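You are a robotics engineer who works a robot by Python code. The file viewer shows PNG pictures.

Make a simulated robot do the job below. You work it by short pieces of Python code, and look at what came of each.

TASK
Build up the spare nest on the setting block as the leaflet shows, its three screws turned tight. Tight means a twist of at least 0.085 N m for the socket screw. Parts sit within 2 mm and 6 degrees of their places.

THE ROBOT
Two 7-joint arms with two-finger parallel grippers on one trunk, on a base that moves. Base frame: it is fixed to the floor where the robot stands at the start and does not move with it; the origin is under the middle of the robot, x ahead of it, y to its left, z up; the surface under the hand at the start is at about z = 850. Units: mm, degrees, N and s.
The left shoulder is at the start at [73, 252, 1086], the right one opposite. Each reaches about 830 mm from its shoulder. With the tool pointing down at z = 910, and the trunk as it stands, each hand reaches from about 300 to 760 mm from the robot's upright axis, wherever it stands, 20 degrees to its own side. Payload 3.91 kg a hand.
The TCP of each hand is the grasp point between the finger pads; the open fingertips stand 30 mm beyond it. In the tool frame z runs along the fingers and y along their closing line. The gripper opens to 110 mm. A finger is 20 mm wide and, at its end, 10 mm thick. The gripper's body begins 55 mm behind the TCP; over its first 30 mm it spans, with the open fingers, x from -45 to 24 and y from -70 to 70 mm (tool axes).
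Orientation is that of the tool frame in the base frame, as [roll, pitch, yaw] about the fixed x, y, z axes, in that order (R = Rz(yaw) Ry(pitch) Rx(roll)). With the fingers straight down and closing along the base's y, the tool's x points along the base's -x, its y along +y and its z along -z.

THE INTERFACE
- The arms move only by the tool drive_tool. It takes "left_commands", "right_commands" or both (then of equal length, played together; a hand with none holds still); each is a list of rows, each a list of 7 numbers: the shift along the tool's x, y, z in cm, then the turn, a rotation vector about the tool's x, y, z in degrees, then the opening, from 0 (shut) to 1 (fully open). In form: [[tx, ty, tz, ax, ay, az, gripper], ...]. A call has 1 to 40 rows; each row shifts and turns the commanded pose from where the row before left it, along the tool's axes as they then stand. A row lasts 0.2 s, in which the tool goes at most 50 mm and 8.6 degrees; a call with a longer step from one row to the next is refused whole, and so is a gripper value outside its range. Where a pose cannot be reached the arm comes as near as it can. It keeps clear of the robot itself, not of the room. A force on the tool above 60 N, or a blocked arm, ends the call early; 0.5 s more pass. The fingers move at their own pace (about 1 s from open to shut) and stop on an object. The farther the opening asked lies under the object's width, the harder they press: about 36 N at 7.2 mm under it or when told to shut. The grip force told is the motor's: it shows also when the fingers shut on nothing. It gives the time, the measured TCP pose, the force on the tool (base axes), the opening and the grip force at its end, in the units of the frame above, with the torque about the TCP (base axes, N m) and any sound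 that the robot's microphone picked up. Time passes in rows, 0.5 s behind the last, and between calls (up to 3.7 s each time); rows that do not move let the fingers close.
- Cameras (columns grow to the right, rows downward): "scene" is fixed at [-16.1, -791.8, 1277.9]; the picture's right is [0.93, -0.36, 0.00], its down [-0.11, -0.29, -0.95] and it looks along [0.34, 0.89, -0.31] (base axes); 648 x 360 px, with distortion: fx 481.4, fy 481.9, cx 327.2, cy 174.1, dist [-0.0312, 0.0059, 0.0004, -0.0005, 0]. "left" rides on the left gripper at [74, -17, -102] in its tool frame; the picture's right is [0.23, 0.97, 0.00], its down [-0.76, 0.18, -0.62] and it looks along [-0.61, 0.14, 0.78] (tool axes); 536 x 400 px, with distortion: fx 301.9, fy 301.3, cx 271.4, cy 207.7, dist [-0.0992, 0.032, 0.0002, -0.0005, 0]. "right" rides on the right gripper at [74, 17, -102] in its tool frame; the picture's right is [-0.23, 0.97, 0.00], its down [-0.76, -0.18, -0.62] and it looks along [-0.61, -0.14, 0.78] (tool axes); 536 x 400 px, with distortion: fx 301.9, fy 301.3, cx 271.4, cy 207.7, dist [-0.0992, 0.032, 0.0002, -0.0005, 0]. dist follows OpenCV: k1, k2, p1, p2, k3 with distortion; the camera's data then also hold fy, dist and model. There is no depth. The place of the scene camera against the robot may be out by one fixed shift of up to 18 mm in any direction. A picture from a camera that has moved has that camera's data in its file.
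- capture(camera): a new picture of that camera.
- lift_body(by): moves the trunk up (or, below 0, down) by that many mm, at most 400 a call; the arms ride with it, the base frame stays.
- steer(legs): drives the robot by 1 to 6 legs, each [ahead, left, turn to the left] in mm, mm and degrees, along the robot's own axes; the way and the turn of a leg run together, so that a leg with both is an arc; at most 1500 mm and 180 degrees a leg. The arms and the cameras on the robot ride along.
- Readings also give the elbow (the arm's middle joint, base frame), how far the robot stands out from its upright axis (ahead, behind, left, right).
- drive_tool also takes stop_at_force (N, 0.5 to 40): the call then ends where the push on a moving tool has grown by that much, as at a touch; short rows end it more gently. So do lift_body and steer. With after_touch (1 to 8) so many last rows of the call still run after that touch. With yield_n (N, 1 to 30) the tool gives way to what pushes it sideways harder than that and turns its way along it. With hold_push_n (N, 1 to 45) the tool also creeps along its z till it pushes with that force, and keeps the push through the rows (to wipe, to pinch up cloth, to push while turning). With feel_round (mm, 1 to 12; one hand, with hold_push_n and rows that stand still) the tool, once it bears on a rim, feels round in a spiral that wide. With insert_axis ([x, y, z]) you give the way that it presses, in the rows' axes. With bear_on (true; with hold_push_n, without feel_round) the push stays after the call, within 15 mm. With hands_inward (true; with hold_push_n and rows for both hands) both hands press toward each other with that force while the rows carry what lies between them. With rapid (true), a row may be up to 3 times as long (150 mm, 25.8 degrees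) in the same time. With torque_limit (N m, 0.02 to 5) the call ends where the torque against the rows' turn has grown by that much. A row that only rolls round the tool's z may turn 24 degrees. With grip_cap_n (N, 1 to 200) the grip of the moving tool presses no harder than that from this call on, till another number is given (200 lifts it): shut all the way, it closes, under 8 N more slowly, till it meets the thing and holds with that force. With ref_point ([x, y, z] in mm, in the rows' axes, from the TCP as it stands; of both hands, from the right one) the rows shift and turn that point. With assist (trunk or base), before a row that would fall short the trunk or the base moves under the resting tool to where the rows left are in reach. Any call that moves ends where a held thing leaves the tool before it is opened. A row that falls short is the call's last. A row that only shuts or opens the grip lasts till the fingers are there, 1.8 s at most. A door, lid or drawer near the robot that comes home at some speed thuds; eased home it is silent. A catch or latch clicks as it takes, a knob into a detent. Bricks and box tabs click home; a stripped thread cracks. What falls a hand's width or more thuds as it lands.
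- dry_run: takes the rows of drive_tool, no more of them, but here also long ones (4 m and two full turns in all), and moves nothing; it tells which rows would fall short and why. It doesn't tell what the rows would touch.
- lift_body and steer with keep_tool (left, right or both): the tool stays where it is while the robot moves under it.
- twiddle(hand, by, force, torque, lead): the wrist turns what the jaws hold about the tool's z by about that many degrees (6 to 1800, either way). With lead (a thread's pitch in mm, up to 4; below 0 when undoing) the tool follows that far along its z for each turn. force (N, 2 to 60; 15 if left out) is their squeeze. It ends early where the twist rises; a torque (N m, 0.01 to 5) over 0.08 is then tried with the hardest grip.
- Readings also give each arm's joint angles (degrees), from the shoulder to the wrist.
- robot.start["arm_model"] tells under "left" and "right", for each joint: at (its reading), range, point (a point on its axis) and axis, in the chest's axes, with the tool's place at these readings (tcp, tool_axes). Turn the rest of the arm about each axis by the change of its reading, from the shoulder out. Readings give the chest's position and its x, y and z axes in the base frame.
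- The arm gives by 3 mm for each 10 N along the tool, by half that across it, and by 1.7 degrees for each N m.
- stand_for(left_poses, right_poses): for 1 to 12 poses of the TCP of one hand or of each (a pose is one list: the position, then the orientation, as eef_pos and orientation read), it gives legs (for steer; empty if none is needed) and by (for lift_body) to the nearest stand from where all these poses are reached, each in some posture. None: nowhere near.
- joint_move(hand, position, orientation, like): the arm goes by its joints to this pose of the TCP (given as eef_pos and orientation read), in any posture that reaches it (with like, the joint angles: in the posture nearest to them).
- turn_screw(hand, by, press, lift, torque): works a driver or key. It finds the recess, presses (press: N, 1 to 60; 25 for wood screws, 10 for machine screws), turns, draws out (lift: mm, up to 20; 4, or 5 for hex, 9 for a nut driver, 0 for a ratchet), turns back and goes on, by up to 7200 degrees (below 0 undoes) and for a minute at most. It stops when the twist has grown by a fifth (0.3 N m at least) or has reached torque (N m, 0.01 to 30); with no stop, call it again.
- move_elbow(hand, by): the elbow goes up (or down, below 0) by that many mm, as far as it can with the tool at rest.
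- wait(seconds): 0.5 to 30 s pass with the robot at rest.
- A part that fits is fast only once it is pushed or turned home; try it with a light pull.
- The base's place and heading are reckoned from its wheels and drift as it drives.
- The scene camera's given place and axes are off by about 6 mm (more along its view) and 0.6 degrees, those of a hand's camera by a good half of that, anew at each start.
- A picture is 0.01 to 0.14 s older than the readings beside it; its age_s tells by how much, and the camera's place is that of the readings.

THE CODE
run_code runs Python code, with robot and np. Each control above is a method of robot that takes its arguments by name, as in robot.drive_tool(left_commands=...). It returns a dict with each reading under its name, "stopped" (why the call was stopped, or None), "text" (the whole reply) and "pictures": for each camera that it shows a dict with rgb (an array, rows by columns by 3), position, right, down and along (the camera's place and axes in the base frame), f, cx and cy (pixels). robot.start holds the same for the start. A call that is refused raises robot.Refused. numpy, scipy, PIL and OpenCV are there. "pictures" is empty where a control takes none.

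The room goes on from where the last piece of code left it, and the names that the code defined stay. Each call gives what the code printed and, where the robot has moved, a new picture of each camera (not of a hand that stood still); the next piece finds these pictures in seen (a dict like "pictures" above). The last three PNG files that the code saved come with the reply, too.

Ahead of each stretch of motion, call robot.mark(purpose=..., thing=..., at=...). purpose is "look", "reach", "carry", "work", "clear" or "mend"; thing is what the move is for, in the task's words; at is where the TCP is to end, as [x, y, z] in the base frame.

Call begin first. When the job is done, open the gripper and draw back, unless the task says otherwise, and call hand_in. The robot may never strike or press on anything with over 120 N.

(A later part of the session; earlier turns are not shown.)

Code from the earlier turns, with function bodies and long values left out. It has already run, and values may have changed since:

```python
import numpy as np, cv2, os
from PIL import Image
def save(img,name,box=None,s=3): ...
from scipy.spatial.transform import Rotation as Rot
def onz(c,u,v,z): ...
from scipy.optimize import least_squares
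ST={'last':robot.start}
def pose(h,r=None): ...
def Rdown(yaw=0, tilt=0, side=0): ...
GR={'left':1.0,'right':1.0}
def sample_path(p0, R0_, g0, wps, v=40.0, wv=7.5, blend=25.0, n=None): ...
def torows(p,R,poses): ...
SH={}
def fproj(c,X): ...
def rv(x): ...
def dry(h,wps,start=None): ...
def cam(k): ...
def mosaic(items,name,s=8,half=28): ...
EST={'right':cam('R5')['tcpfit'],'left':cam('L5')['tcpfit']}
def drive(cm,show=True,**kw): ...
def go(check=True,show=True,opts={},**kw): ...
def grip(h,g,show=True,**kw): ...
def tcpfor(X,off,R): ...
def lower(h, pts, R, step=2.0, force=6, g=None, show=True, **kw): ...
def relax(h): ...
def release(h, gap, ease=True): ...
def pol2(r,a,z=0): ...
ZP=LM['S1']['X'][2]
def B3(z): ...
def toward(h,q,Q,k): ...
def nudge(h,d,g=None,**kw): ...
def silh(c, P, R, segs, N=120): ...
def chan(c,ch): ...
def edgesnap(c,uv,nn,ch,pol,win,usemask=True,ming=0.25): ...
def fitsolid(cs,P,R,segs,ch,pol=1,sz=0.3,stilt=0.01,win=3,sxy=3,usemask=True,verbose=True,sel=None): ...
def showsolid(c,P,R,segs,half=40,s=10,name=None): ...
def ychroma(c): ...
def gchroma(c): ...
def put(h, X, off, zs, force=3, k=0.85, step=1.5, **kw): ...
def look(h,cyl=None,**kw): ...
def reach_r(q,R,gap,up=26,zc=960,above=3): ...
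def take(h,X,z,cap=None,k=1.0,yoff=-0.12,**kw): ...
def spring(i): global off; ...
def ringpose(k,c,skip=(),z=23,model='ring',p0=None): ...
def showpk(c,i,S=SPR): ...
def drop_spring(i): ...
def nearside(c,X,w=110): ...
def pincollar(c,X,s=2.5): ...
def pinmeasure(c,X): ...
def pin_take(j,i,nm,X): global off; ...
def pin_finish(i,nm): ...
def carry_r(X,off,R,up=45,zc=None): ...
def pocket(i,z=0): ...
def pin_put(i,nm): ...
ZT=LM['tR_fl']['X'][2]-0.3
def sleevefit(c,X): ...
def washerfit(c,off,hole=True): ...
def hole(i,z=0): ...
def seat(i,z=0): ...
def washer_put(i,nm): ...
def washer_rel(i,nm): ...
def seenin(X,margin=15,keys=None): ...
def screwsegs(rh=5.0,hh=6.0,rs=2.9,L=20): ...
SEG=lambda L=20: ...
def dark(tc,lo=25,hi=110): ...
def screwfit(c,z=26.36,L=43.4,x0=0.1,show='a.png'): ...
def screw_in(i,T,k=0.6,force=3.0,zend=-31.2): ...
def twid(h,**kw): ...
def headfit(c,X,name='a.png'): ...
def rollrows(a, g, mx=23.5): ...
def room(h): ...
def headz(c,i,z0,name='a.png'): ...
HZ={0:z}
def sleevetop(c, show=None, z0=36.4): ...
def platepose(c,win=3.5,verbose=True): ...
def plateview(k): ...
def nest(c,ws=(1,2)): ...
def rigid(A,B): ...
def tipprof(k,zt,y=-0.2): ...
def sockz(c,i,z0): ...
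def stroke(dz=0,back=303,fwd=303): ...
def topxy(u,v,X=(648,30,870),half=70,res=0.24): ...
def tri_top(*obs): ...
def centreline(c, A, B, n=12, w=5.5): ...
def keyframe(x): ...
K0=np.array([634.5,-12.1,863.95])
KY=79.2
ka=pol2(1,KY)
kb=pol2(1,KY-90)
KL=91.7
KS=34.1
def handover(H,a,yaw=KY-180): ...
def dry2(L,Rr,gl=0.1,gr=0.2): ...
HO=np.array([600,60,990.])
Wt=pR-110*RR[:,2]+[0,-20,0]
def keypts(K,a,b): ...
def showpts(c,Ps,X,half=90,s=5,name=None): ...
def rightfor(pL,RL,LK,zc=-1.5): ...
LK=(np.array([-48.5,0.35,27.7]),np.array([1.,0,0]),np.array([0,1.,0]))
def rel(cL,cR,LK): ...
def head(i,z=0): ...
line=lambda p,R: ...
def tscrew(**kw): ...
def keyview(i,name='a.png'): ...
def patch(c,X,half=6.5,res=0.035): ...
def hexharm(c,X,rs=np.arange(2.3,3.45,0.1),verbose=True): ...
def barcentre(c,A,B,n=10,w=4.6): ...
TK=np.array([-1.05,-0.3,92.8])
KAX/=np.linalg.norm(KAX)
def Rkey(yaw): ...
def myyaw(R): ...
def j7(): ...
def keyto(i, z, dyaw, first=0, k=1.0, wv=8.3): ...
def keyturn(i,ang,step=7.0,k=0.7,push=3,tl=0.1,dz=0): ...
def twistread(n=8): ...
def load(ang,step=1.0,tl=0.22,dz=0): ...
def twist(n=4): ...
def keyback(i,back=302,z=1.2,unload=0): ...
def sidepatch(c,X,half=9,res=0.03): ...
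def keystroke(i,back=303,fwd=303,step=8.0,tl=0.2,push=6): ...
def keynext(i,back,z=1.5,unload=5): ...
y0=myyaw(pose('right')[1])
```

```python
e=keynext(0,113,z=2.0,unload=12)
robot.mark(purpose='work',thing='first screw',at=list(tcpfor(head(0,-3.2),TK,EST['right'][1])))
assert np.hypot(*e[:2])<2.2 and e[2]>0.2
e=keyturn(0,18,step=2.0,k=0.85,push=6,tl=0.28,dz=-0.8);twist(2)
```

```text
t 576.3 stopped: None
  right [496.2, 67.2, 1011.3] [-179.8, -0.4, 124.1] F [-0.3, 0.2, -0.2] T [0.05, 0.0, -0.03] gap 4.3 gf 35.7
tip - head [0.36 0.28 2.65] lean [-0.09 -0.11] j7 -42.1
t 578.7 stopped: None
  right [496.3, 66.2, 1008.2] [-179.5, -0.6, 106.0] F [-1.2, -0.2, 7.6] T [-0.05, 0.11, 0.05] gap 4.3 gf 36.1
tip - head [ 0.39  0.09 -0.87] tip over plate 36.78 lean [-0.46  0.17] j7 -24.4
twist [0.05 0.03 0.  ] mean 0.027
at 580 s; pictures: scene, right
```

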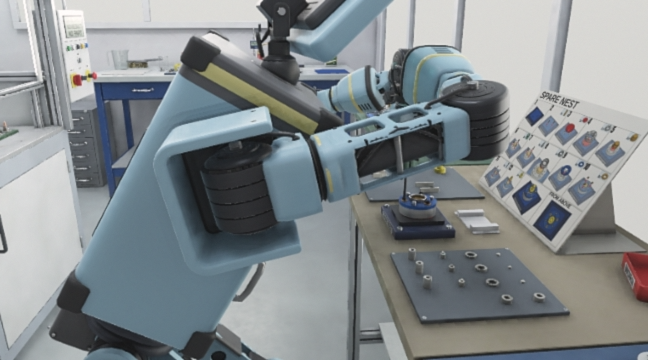

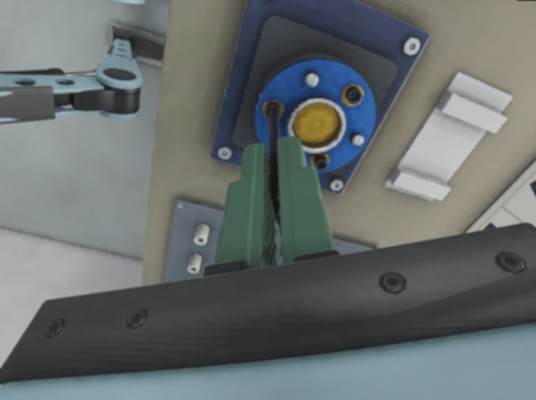

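```python
e=keyturn(0,57,step=3.0,k=0.5,push=6,tl=0.28);twist(2)
```

```text
t 583.9 stopped: stopped in row 19 (right hand): the torque grew by the amount asked; the commanded pose is now the measured one
  right [496.3, 66.8, 1004.0] [-179.5, -0.1, 58.8] F [-2.2, 0.4, 0.6] T [0.05, 0.12, 0.11] gap 4.4 gf 36.3
   * ['stopped in row 19 (right hand): the torque grew by the amount asked; the commanded pose is now the measured one']
tip - head [-0.01 -0.   -3.42] tip over plate 34.23 lean [-0.54  0.01] j7 22.5
twist [0.11 0.07 0.11] mean 0.097
at 585 s; pictures: scene, right
```

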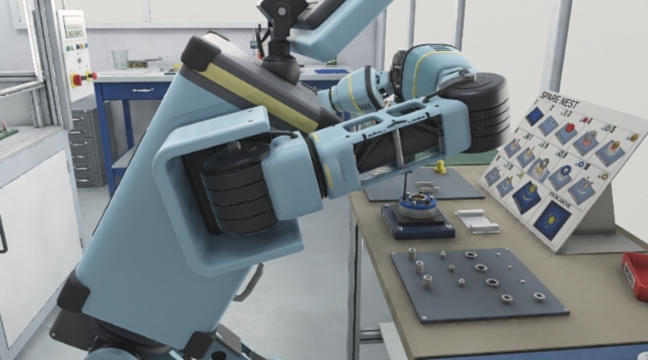

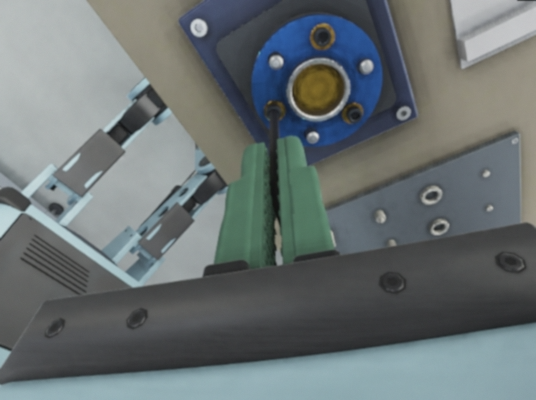

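```python
y0=myyaw(pose('right')[1])
r=load(9,step=1.5,tl=0.28,dz=0.8);print('turned',(y0-myyaw(pose('right')[1]))%360);twist(3)
```

```text
t 586.7 stopped: stopped in row 4 (right hand): the torque grew by the amount asked; the commanded pose is now the measured one
  right [495.9, 67.4, 1004.1] [-179.4, -0.2, 54.2] F [-0.3, 0.3, -0.9] T [0.05, 0.09, 0.22] gap 4.7 gf 36.1
   * ['stopped in row 4 (right hand): the torque grew by the amount asked; the commanded pose is now the measured one']
j7 27.2
turned 4.599999999999966
twist [0.22 0.26 0.23 0.24] mean 0.237
at 588 s; pictures: scene, right
```

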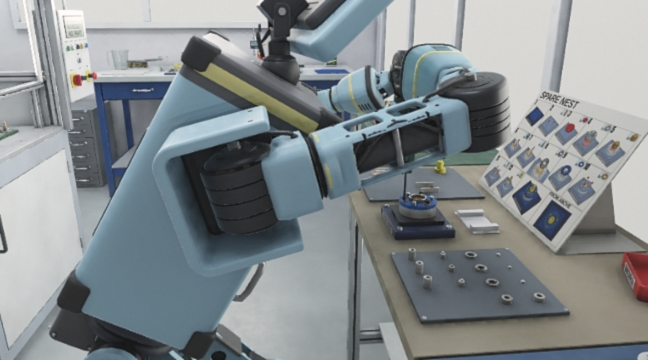

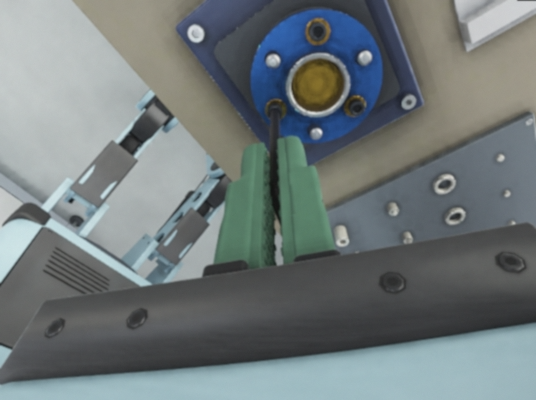

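```python
c=look('right',verbose=False);relax('right');p,R=EST['right'];t0=p+R@TK;pl,Rl=EST['left']
RL=Rdown(KY-180,tilt=50);KR=TK-KL*KAX
pR,RR=rightfor(HO,RL,(np.array([-48.5,0.3,26.8]),np.array([1.,0,0]),np.array([0,1.,0])),zc=KR[2])
A=[]
for a in (5,9): Q=R@rv(-KAX*a);A.append((t0-Q@TK+[0,0,0.3],Q,0))
A+=[(A[-1][0]+[0,0,3],Q,0)]
p1=A[-1][0]
A+=sample_path(p1,Q,0,[(p1+[0,0,17],None,0),(p1+[25,-18,24],Rdown(myyaw(Q)+55),0),(pR,RR,0)],blend=9,wv=8.0)
Bq=sample_path(pl,Rl,GR['left'],[(HO-60*RL[:,2]+[5,15,-8],RL,20/110),(HO-26*RL[:,2],RL,20/110)],blend=14,v=26)
n=len(A)+2;A+=[A[-1]]*2;Bq=[(pl,Rl,GR['left'])]*(n-len(Bq))+Bq
print(n,min((a+Q_@TK)[2] for a,Q_,g in A[6:]))
cm={'right_commands':torows(p,R,A),'left_commands':torows(pl,Rl,Bq)}
t=robot.dry_run(**cm)['text'];print(t);assert 'short' not in t
robot.mark(purpose='carry',thing='hex key',at=list(pR))
drive(cm)
cL=look('left');cR=look('right')
def keyinright(p,R): return (p+R@KR,R@KAX,-R[:,0])
Kw=keyinright(*EST['right']);pl,Rl=EST['left'];print('corner in left',Rl.T@(Kw[0]-pl),Rl.T@Kw[1],Rl.T@Kw[2])
lf=np.array([pl+Rl@np.array([x,y,31.5]) for x in (-10,10) for y in (-20,-10,10,20)])
Image.fromarray(np.hstack([showpts(cc,[(keypts(*Kw),(255,0,255)),(lf,(255,255,0))],Kw[0]+50*Kw[1],85,5) for cc in (cL,cR)])).save('a.png')
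```

```text
22 934.2436094567422
every row is in reach
t 593.0 stopped: None
  right [590.0, 8.9, 1011.3] [140.0, 0.0, 169.0] F [-0.1, -0.1, -0.1] T [-0.02, 0.01, 0.0] gap 4.1 gf 35.7
  left [602.8, 78.1, 1007.1] [180.0, 50.1, 79.2] F [-0.4, 0.5, 0.2] T [0.04, -0.01, 0.02] gap 19.7 gf 0.0
L59 lm {'tR_nr': 0.23} edge pts 10
  tcp [ 603.31   78.   1006.79] vs expected [-0.42 -1.57  0.08] rot [ 0.03 -0.06 -0.07] vs readings [ 0.72 -0.03  0.05]
R144 lm {'tR_fl': 0.03, 'b_fr': 0.31, 'b_fl': 0.03} edge pts 45
  tcp [ 590.06    6.67 1010.63] vs expected [-0.45 -1.94 -0.27] rot [ 0.02 -0.01 -0.14] vs readings [ 0.07 -2.25 -0.03]
corner in left [-48.51   0.75  53.38] [1.   0.01 0.  ] [-0.  1.  0.]
at 593 s; pictures: scene, right, left, a.png
```

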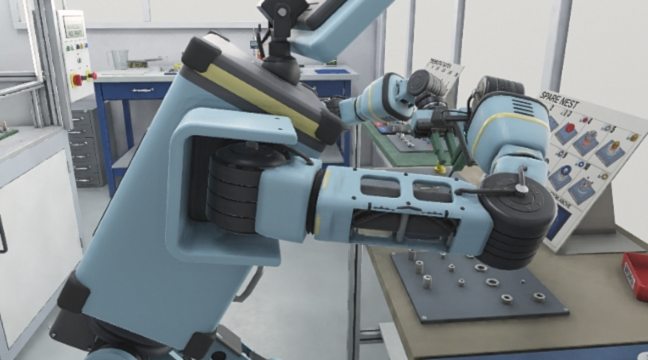

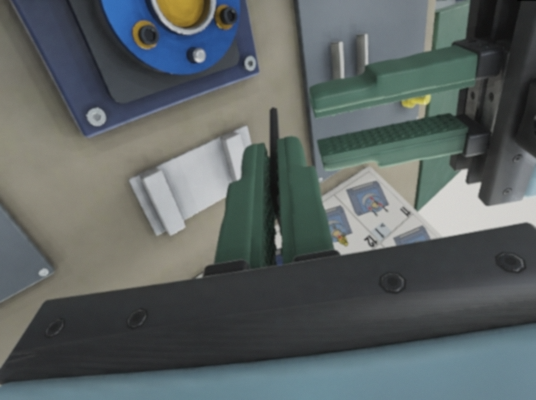

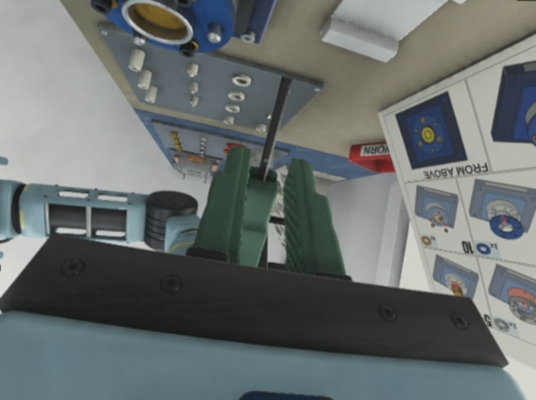

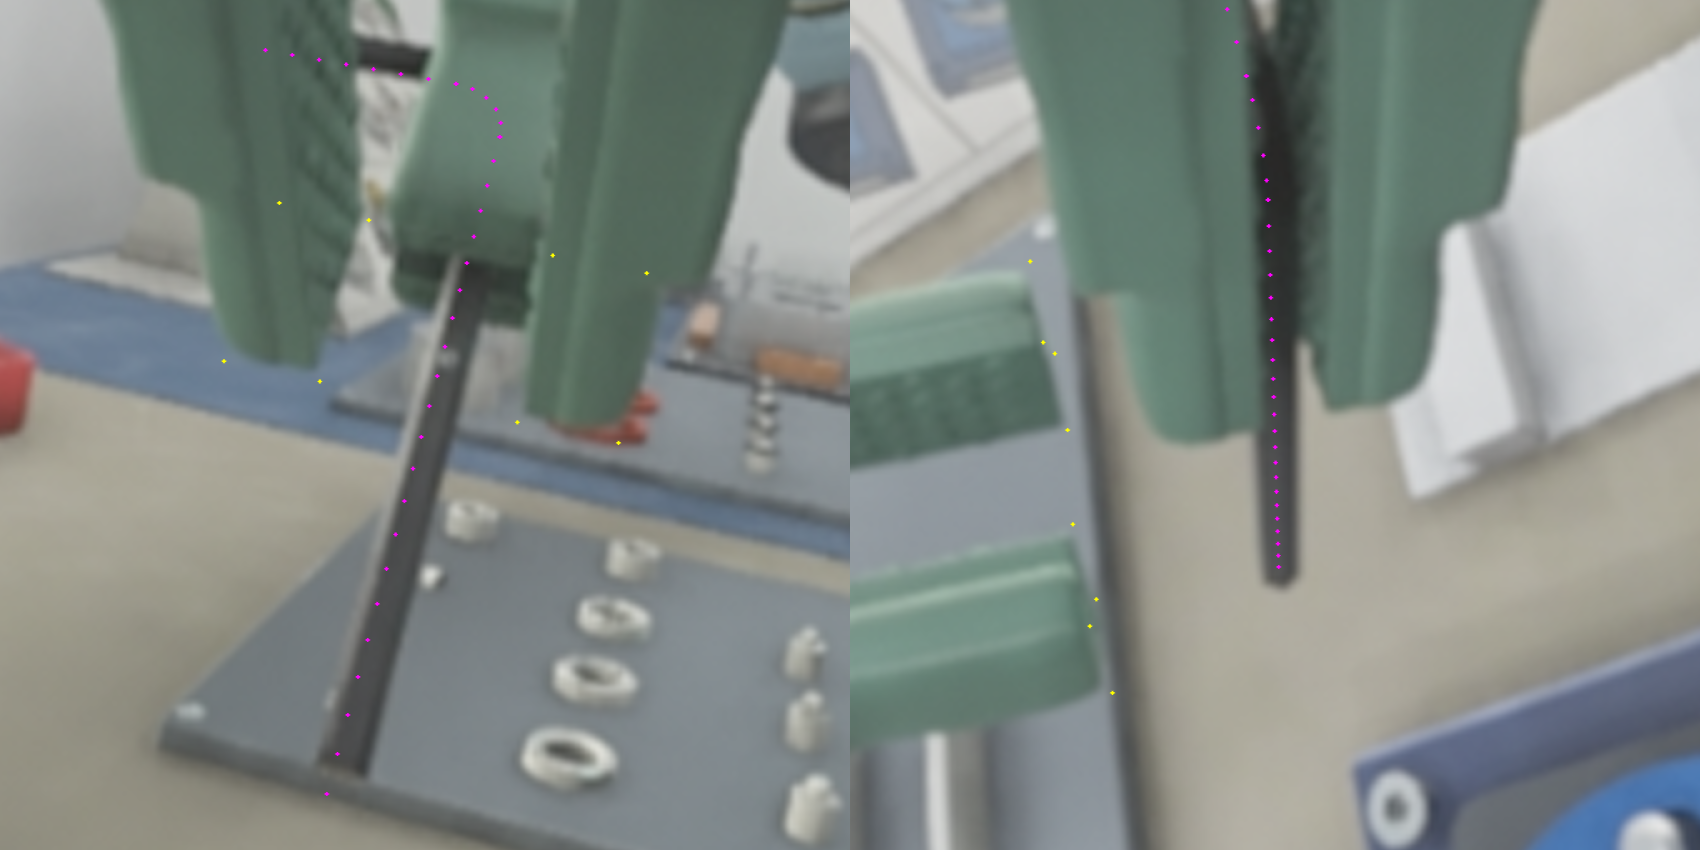

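```python
pl,Rl=EST['left'];q=pl+Rl@np.array([-2.2,0.0,27.2])
robot.mark(purpose='reach',thing='hex key',at=list(q))
go(left=[(q,Rl,16/110)],v=12)
cL=look('left');cR=look('right')
Kw=keyinright(*EST['right']);pl,Rl=EST['left'];print('corner in left',Rl.T@(Kw[0]-pl),Rl.T@Kw[1],Rl.T@Kw[2])
lf=np.array([pl+Rl@np.array([x,y,31.5]) for x in (-10,10) for y in (-18,-8,8,18)])
K2=(pl+Rl@LK[0],Rl@LK[1],Rl@LK[2])
Image.fromarray(np.hstack([showpts(cL,[(keypts(*K2),(0,255,255))],K2[0]+50*K2[1],97,4),showpts(cR,[(keypts(*Kw),(255,0,255)),(lf,(255,255,0))],Kw[0]+50*Kw[1],48.5,8) if False else showpts(cR,[(keypts(*Kw),(255,0,255)),(lf,(255,255,0))],Kw[0]+50*Kw[1],97,4)])).save('a.png')
```

```text
t 594.2 stopped: None
  left [598.5, 57.2, 992.5] [180.0, 50.1, 79.2] F [0.1, 0.3, -0.3] T [0.0, -0.02, 0.0] gap 16.6 gf 0.1
  tcp [598.84  57.06 991.66] vs expected [-0.29  0.91  0.68] rot [-0.1   0.06  0.01] vs readings [ 0.04 -0.11  0.15]
R145 lm {'tR_fl': 0.05, 'b_fr': 0.15, 'b_fl': 0.08} edge pts 45
  tcp [ 589.78    7.03 1010.58] vs expected [-0.27  0.36 -0.05] rot [-0.01  0.02 -0.03] vs readings [ 0.01 -2.26 -0.05]
corner in left [-46.04   0.85  27.15] [ 1.    0.01 -0.  ] [-0.  1.  0.]
at 594 s; pictures: scene, left, a.png
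```

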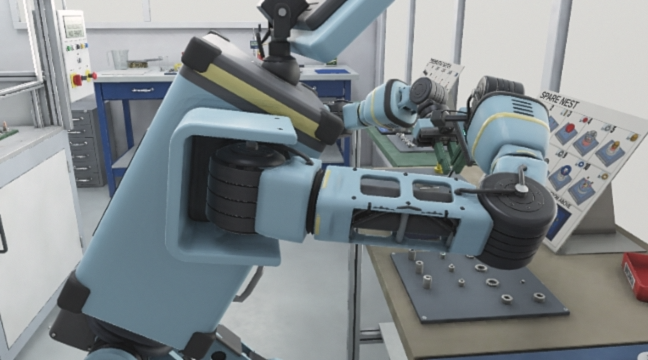

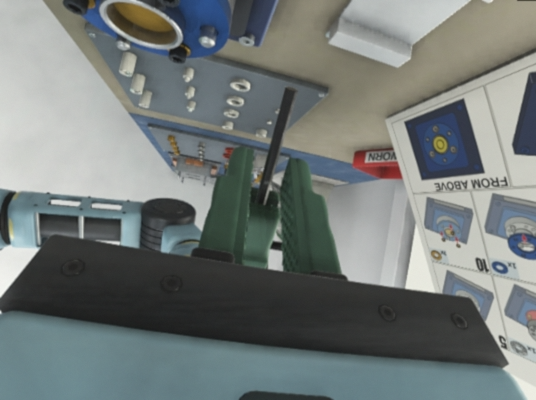

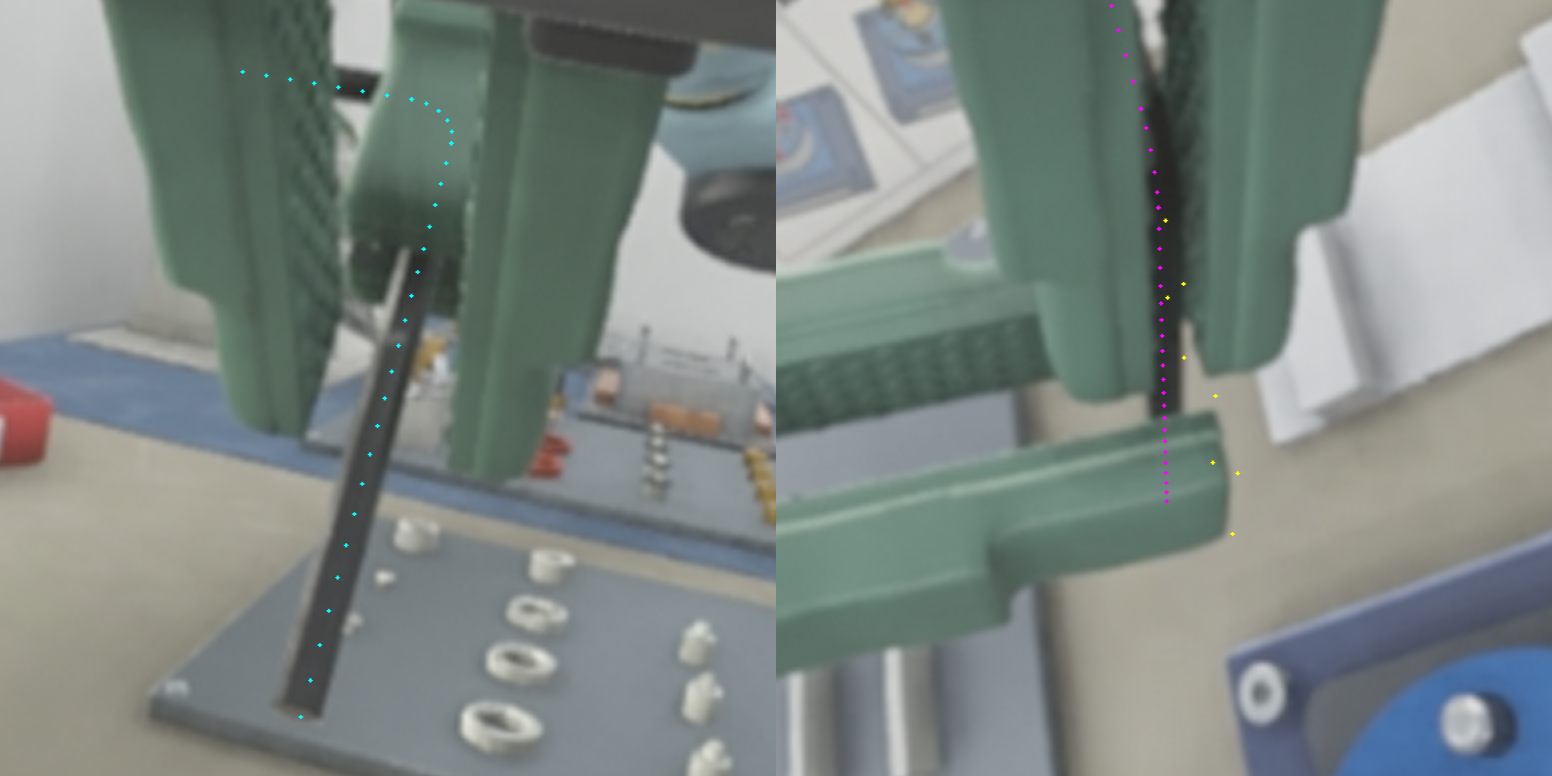

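```python
grip('left',0,grip_cap_n=200)
assert 3.5<ST['last']['left_finger_gap']<6.5 and ST['last']['left_finger_force']>30
robot.mark(purpose='clear',thing='hex key',at=list(Wt))
grip('right',20/110)
cL=look('left');cR=look('right');pl,Rl=EST['left']
LK2=(np.array([-49.3,0.35,27.3]),LK[1],LK[2]);K2=(pl+Rl@LK2[0],Rl@LK2[1],Rl@LK2[2])
Image.fromarray(np.hstack([showpts(cc,[(keypts(*K2),(0,255,255))],K2[0]+40*K2[1],105,4) for cc in (cL,cR)])).save('a.png')
# the plug, from stored views
print(seenin((782,343,870),margin=25))
```

```text
t 594.7 stopped: None
  left [598.7, 57.2, 992.3] [180.0, 50.1, 79.2] F [0.6, -0.1, 0.4] T [0.0, -0.04, -0.03] gap 4.6 gf 36.3
t 595.3 stopped: None
  right [589.7, 9.2, 1011.3] [140.0, 0.0, 169.0] F [-0.2, 0.6, -0.6] T [0.02, 0.01, 0.0] gap 20.4 gf 0.1
  tcp [598.72  56.98 991.59] vs expected [-0.12 -0.09 -0.07] rot [ 0.   -0.01 -0.  ] vs readings [ 0.03 -0.1   0.14]
R146 lm {'tR_fl': 0.07, 'b_fr': 0.18, 'b_fl': 0.06} edge pts 46
  tcp [ 589.66    6.97 1010.63] vs expected [-0.12 -0.06  0.05] rot [0.03 0.03 0.07] vs readings [-0.05 -2.23 -0.03]
[('L0', 615, 0, 35, 19), ('L4', 465, 0, 32, 4), ('L5', 359, 255, 43, 14), ('L6', 293, 0, 32, -1), ('L7', 277, 0, 27, -1), ('L15', 482, 0, 20, 43), ('L16', 480, 0, 20, 43), ('L20', 234, 255, 43, 9), ('L21', 219, 0, 39, 10), ('L25', 245, 255, 40, 54), ('R29', 505, 0, 20, 43), ('R30', 501, 0, 19, 43), ('R31', 501, 0, 18, 43), ('R34', 508, 0, 20, 43), ('R35', 505, 0, 20, 43), ('R36', 503, 0, 19, 43), ('R37', 502, 0, 19, 43), ('R38', 502, 0, 19, 43), ('L33', 283, 0, 33, 35), ('L34', 271, 0, 29, 35), ('R69', 445, 0, 23, 43), ('R70', 442, 0, 22, 44), ('R71', 443, 0, 22, 43), ('R72', 443, 0, 22, 44), ('R86', 518, 0, 25, 49), ('R87', 501, 0, 20, 49), ('R88', 489, 0, 21, 57), ('R89', 488, 0, 21, 58), ('R90',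 487, 0, 21, 58), ('R93', 481, 0, 27, 46), ('R94', 474, 0, 26, 46), ('R95', 458, 0, 22, 46), ('R96', 457, 0, 22, 46), ('R97', 443, 0, 23, 55), ('R98', 443, 0, 23, 55), ('R99', 443, 0, 23, 55), ('R100', 548, 255, 28, 55), ('R101', 508, 255, 26, 54), ('R102', 508, 255, 26, 54), ('R103', 508, 255, 26, 54), ('R106', 525, 0, 27, 44), ('R108', 503, 0, 28, 51), ('R109', 503, 0, 28, 51), ('R110', 525, 0, 27, 43), ('R111', 525, 0, 27, 43), ('R115', 511, 0, 27, 49), ('R120', 529, 0, 27, 50), ('R121', 529, 0, 27, 50), ('R122', 515, 0, 27, 57), ('R123', 524, 0, 27, 49), ('R124', 515, 0, 27, 57), ('R125', 525, 0, 27, 50), ('R126', 517, 0, 26, 56), ('R127', 523, 0, 26, 54), ('R128', 484, 0, 29, 46), ('R129', 484, 0, 29, 46), ('R130', 478, 0, 29, 52), ('R131', 480, 0, 30, 44), ('R132', 478, 0, 29, 52), ('R133', 480, 0, 29, 44), ('R135', 478, 0, 29, 52), ('R144', 511, 255, 26, 54), ('R145', 511, 255, 26, 54), ('R146', 511, 255, 26, 54)]
at 595 s; pictures: scene, right, left, a.png
```

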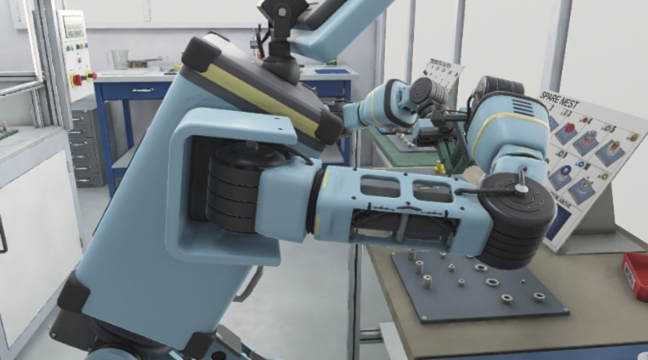

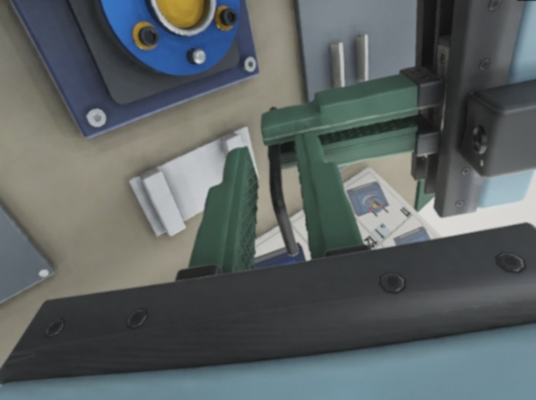

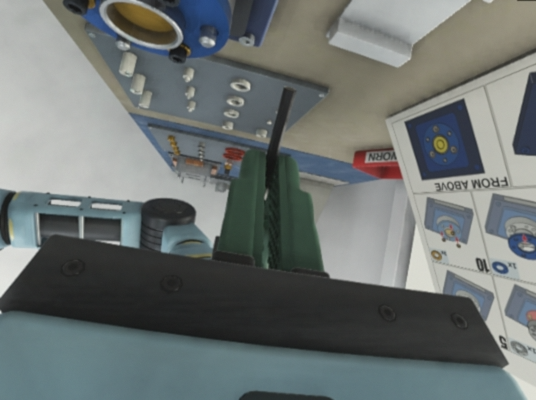

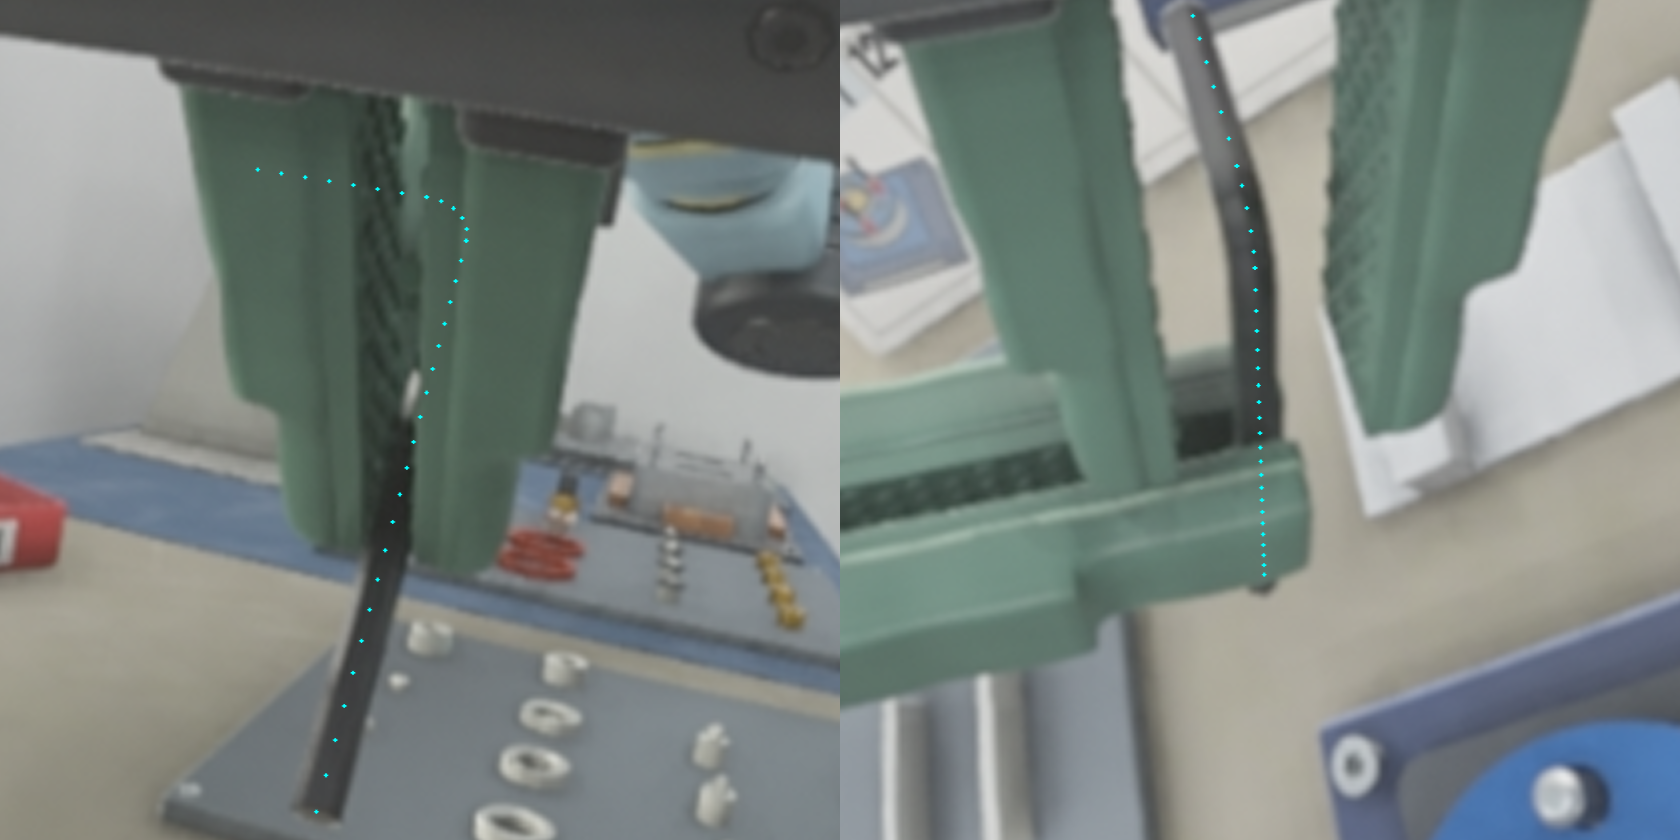

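```python
p,R=EST['right'];pl,Rl=EST['left']
KY2=77.5;K1=K0-2.0*ka+0.8*kb;RLp2=Rdown(KY2-180);qL=tcpfor(K1,LK2[0],RLp2)
A=sample_path(p,R,GR['right'],[(p-48*R[:,2],None,None),(np.array([525,-150,1090.]),RR,1.0)],blend=10,v=30)
Bq=sample_path(pl,Rl,0,[(qL+[-14,14,72],Rdown(KY2-180,tilt=18),0),(qL+[0,0,32],RLp2,0),(qL+[0,0,8],RLp2,0)],blend=12,v=28,wv=7)
Bq=[(pl,Rl,0)]*4+Bq;n=max(len(A),len(Bq));A+=[A[-1]]*(n-len(A));Bq+=[Bq[-1]]*(n-len(Bq))
print(n,min((a+Q_@(LK2[0]+[KL,0,0]))[2] for a,Q_,g in Bq))
cm={'right_commands':torows(p,R,A),'left_commands':torows(pl,Rl,Bq)}
t=robot.dry_run(**cm)['text'];print(t);assert 'short' not in t
robot.mark(purpose='carry',thing='hex key',at=list(qL))
drive(cm)
cL=look('left');pl,Rl=EST['left'];K2=(pl+Rl@LK2[0],Rl@LK2[1],Rl@LK2[2]);print('corner - target',K2[0]-K1,'tip z',(K2[0]+KL*K2[1])[2]-K1[2],'short end z',(K2[0]+KS*K2[2])[2]-K1[2])
showpts(cL,[(keypts(*K2),(0,255,255))],K2[0]+48*K2[1],100,4,'a.png');
```

```text
14 871.95
every row is in reach
t 598.6 stopped: None
  right [525.4, -147.4, 1091.1] [140.0, 0.0, 169.0] F [0.0, -0.6, -0.1] T [-0.02, 0.01, -0.01] gap 109.7 gf 0.1
  left [645.0, 34.5, 897.8] [180.0, 0.0, 77.5] F [0.1, 0.4, -1.3] T [-0.02, -0.04, -0.01] gap 4.6 gf 36.0
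L62 lm {'b_fl': 0.54} edge pts 41
  tcp [645.14  34.64 897.73] vs expected [-0.1   0.64 -1.52] rot [ 0.02 -0.04 -0.05] vs readings [ 0.14 -0.    0.47]
corner - target [-0.12  0.66  6.46] tip z 6.499253677644219 short end z 6.477632840068281
at 599 s; pictures: scene, right, left, a.png
```

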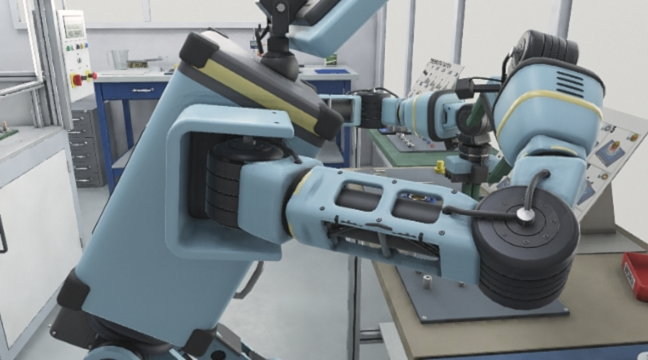

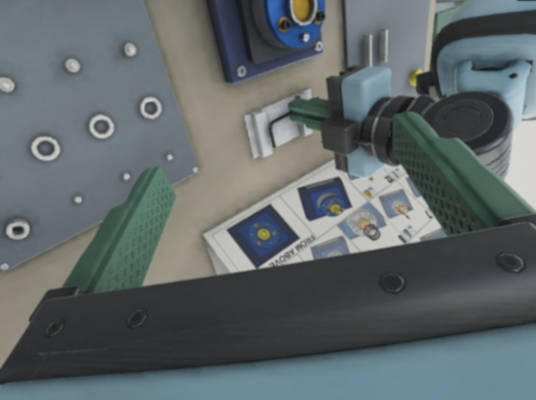

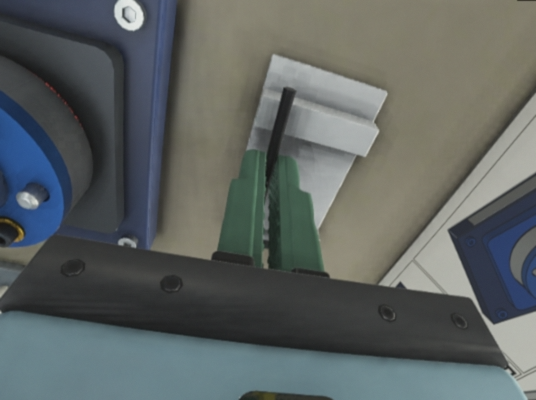

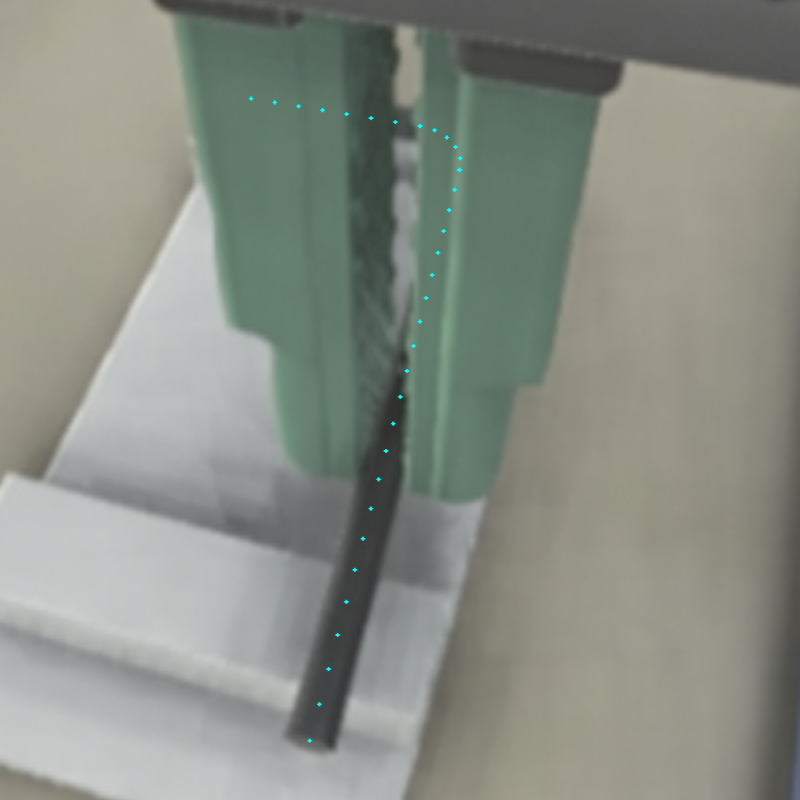

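```python
pl,Rl=EST['left']
lower('left',[pl+[0.1,-0.4,-4.5],pl+[0.1,-0.5,-8]],Rl,step=1.3,force=2.5)
c=look('left');pl,Rl=EST['left'];dz=(pl+Rl@LK2[0]-K1)[2];print('corner over target',dz)
if dz<1.2:
    robot.mark(purpose='clear',thing='hex key',at=list(pl+[0,0,40]))
    release('left',24)
    c=look('left');showpts(c,[(keypts(K1,pol2(1,KY2),pol2(1,KY2-90)),(0,255,255))],K1+48*ka,100,4,'a.png')
mosaic([(cam(k),(782,343,870)) for k in ['L5','L20','L25']],'b.png',s=6,half=48)
```

```text
t 600.8 stopped: stopped in row 7 (left hand): the force on the tool changed by as much as was asked; the commanded pose now lies on the row's line, as far along as the tool got
  left [646.1, 34.2, 892.9] [180.0, 0.1, 77.5] F [0.6, 1.0, 1.0] T [0.01, 0.02, 0.01] gap 4.6 gf 36.1
   * ["stopped in row 7 (left hand): the force on the tool changed by as much as was asked; the commanded pose now lies on the row's line, as far along as the tool got"]
L63 lm {'b_fl': 0.63} edge pts 36
  tcp [646.03  34.09 891.58] vs expected [-0.07 -0.11 -1.32] rot [ 0.05  0.02 -0.03] vs readings [ 0.56  0.15 -0.72]
corner over target 0.37534588438927585
L64 lm {'b_fl': 0.59} edge pts 38
  tcp [645.97  34.05 891.52] vs expected [-0.06 -0.05 -0.05] rot [-0.01  0.01 -0.01] vs readings [ 0.51  0.16 -0.67]
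at 601 s; pictures: scene, left, a.png, b.png
```

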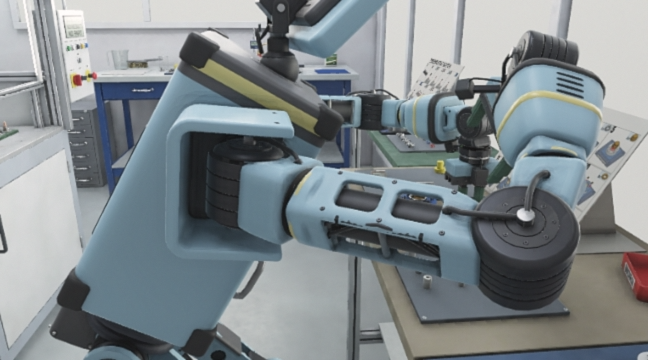

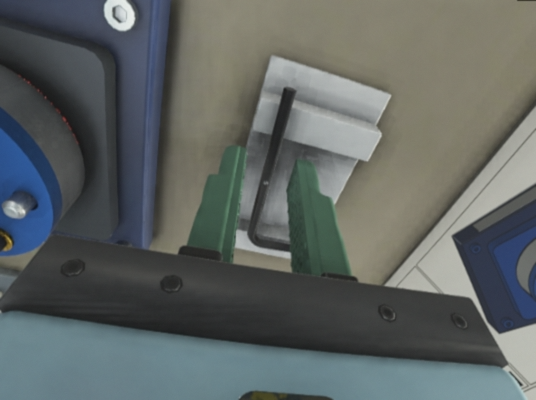

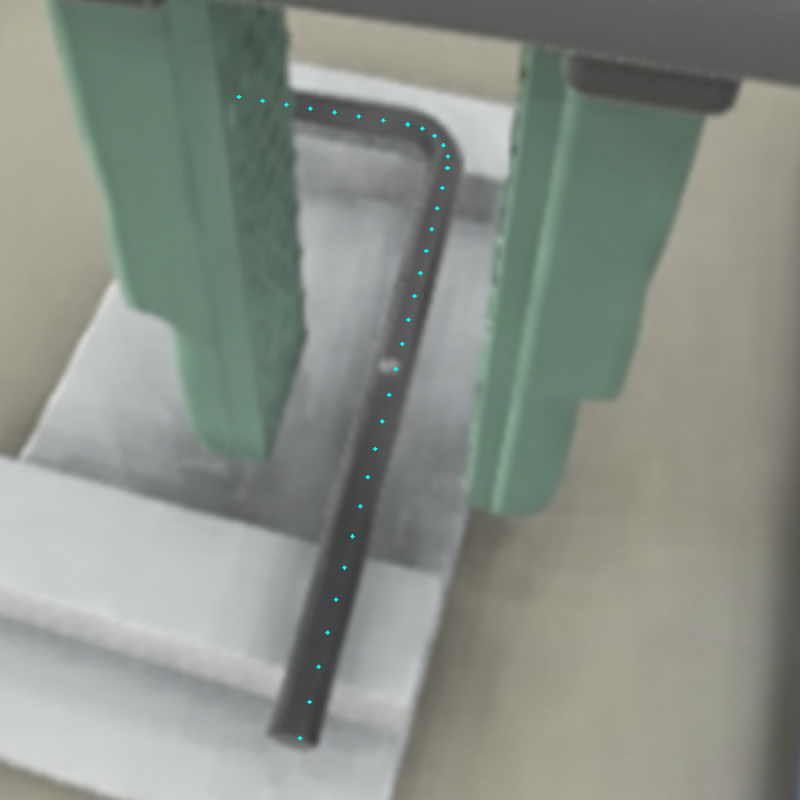

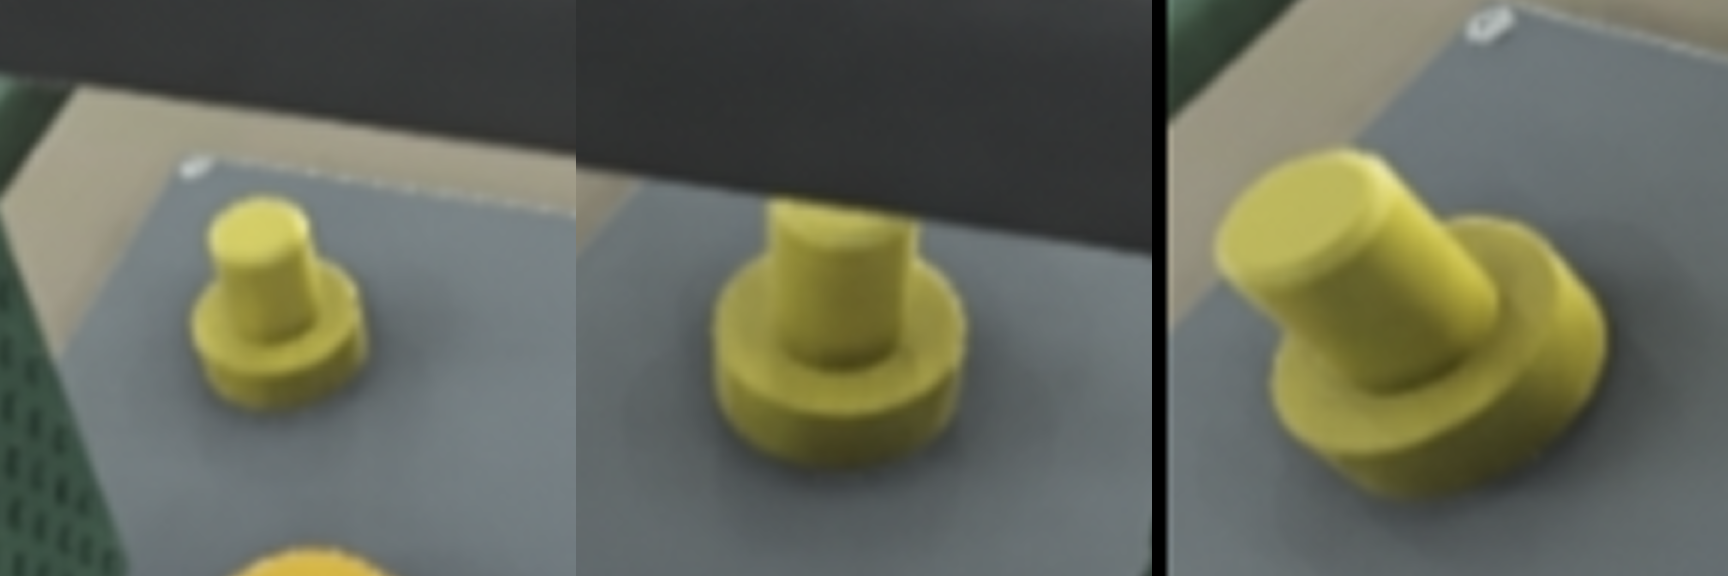

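```python
def plugsegs(rf,hf,rs,H): return [[(rf-.5,0),(rf,.5),(rf,hf-.3),(rf-.3,hf)],[(rs,hf-.01),(rs,H-1),(rs-1,H)]]
cs=[cam(k) for k in ['L5','L20','L25','R103']]
x=np.array([782,343,ZT,15.3,11,8,33.])
for it in range(6):
    D=[]
    for c in cs:
        L,uv,nn,wt=silh(c,x[:3],np.eye(3),plugsegs(*x[3:]));e,ok=edgesnap(c,uv,nn,ychroma,1,max(1.2,5*0.6**it),True);D.append((c,L[ok],e[ok],nn[ok],np.sqrt(wt[ok])))
    x0=x.copy()
    def f(x):
        out=[]
        for c,L,e,nn,wt in D:
            r=np.hypot(L[:,0],L[:,1]);stem=r<x0[5]+1;L2=L.copy()
            L2[:,:2]*=((r+np.where(stem,x[5]-x0[5],x[3]-x0[3]))/r)[:,None]
            L2[:,2]=np.interp(L[:,2],[0,x0[4],x0[6]],[0,x[4],x[6]])
            out.append(((fproj(c,x[:3]+L2)-e)*nn).sum(1)*wt/0.3)
        return np.concatenate(out+[[(x[2]-ZT)/0.3]])
    o=least_squares(f,x,loss='soft_l1');x=o.x
print(x,np.median(np.abs(o.fun))*.3);PLUG=x[:3].copy();PD=x[3:].copy()
Image.fromarray(np.hstack([showsolid(c,PLUG,np.eye(3),plugsegs(*PD),44,6) for c in cs[:3]])).save('a.png')
save(SH['L47'],'b.png',box=(330,60,536,330),s=4)
```

```text
[778.45 345.37 856.48  16.58  10.74   9.32  32.19] 0.2242238494552074
at 601 s; pictures: a.png, b.png
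```

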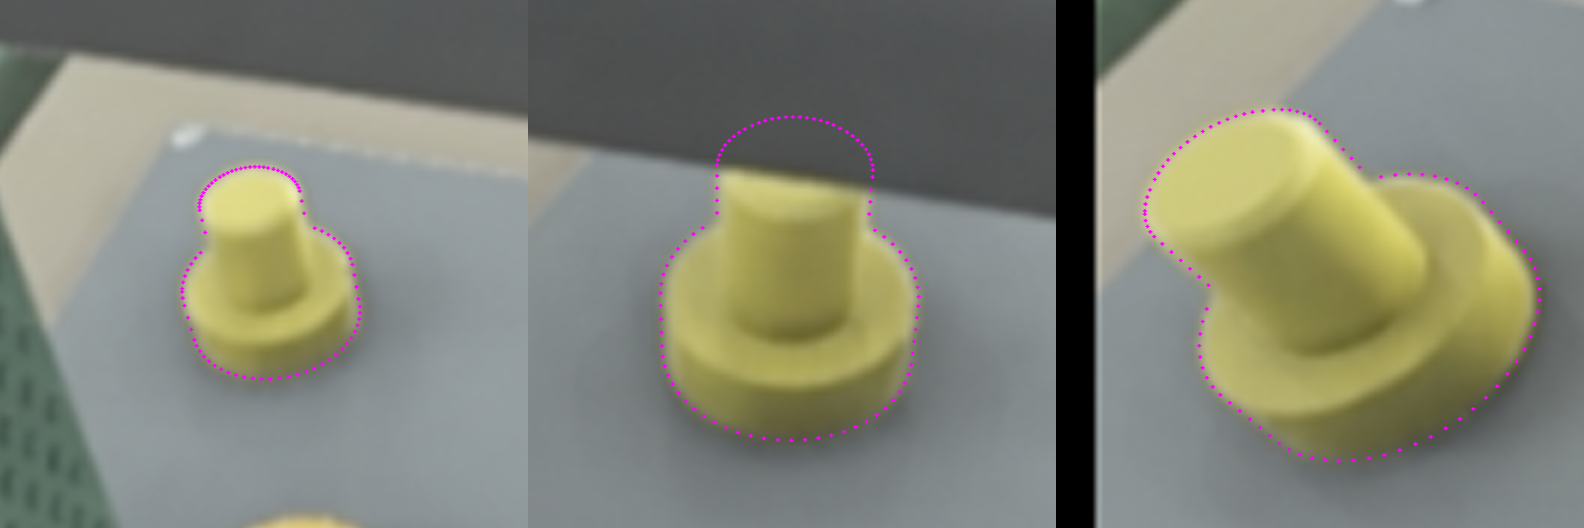

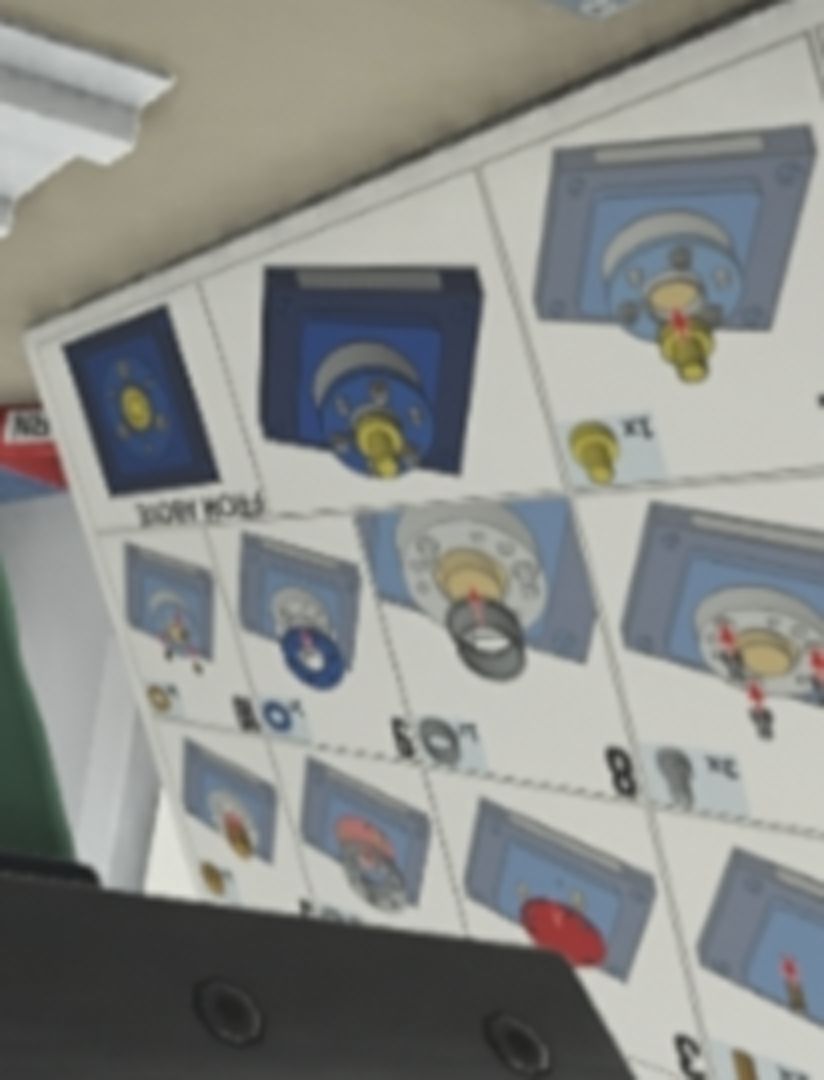

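```python
print('leaflet corner',onz(cam('L40'),478,100,848))
PD=np.array([15.75,10.0,8.5,31.2]);PLUG[2]=ZT
pl,Rl=EST['left'];RP=Rdown(-75);q=tcpfor(PLUG,[0,0.25,45.5],RP)
print(dry('left',[(pl+[0,0,40],Rl),(q+[0,0,50],RP),(q,RP),(q+[0,0,70],RP),(B3(ZP+95),Rdown(-60)),(B3(ZP+75),Rdown(-60))]))
robot.mark(purpose='reach',thing='yellow plug',at=list(q))
d=(q-pl)*[1,1,0];d/=np.linalg.norm(d)
go(left=[(pl+[0,0,26],None,None),(np.r_[pl[:2]+d[:2]*45,942],None,34/110),(np.r_[q[:2]-d[:2]*10,944],RP,34/110),(q+[0,0,21],RP,34/110)],blend=12)
c=look('left');p,R=EST['left']
PS=lambda g=0.45: plugsegs(PD[0]+g,PD[1]+g,PD[2]+g,PD[3]+g)
P,Q=fitsolid([c],PLUG,np.eye(3),PS(),ychroma,pol=1,sz=0.1,win=4)
print('plug in tool',R.T@(P-p));showsolid(c,P,Q,PS(0),55,8,'a.png');
```

```text
leaflet corner [834.87 234.59 848.  ]
every row is in reach
t 604.2 stopped: None
  left [777.3, 345.7, 922.0] [-179.9, -0.1, 105.0] F [0.0, -1.0, 0.6] T [0.04, 0.02, -0.02] gap 33.7 gf 0.0
  tcp [777.07 345.92 922.19] vs expected [-1.14  0.61 -0.27] rot [ 0.07  0.09 -0.02] vs readings [0. 0. 0.]
  solid [777.19 345.08 855.97] tilt [-0.  0.] grow px 0.49 mad px 0.26 n 138
plug in tool [-0.94 -0.02 66.22]
at 604 s; pictures: scene, left, a.png
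```

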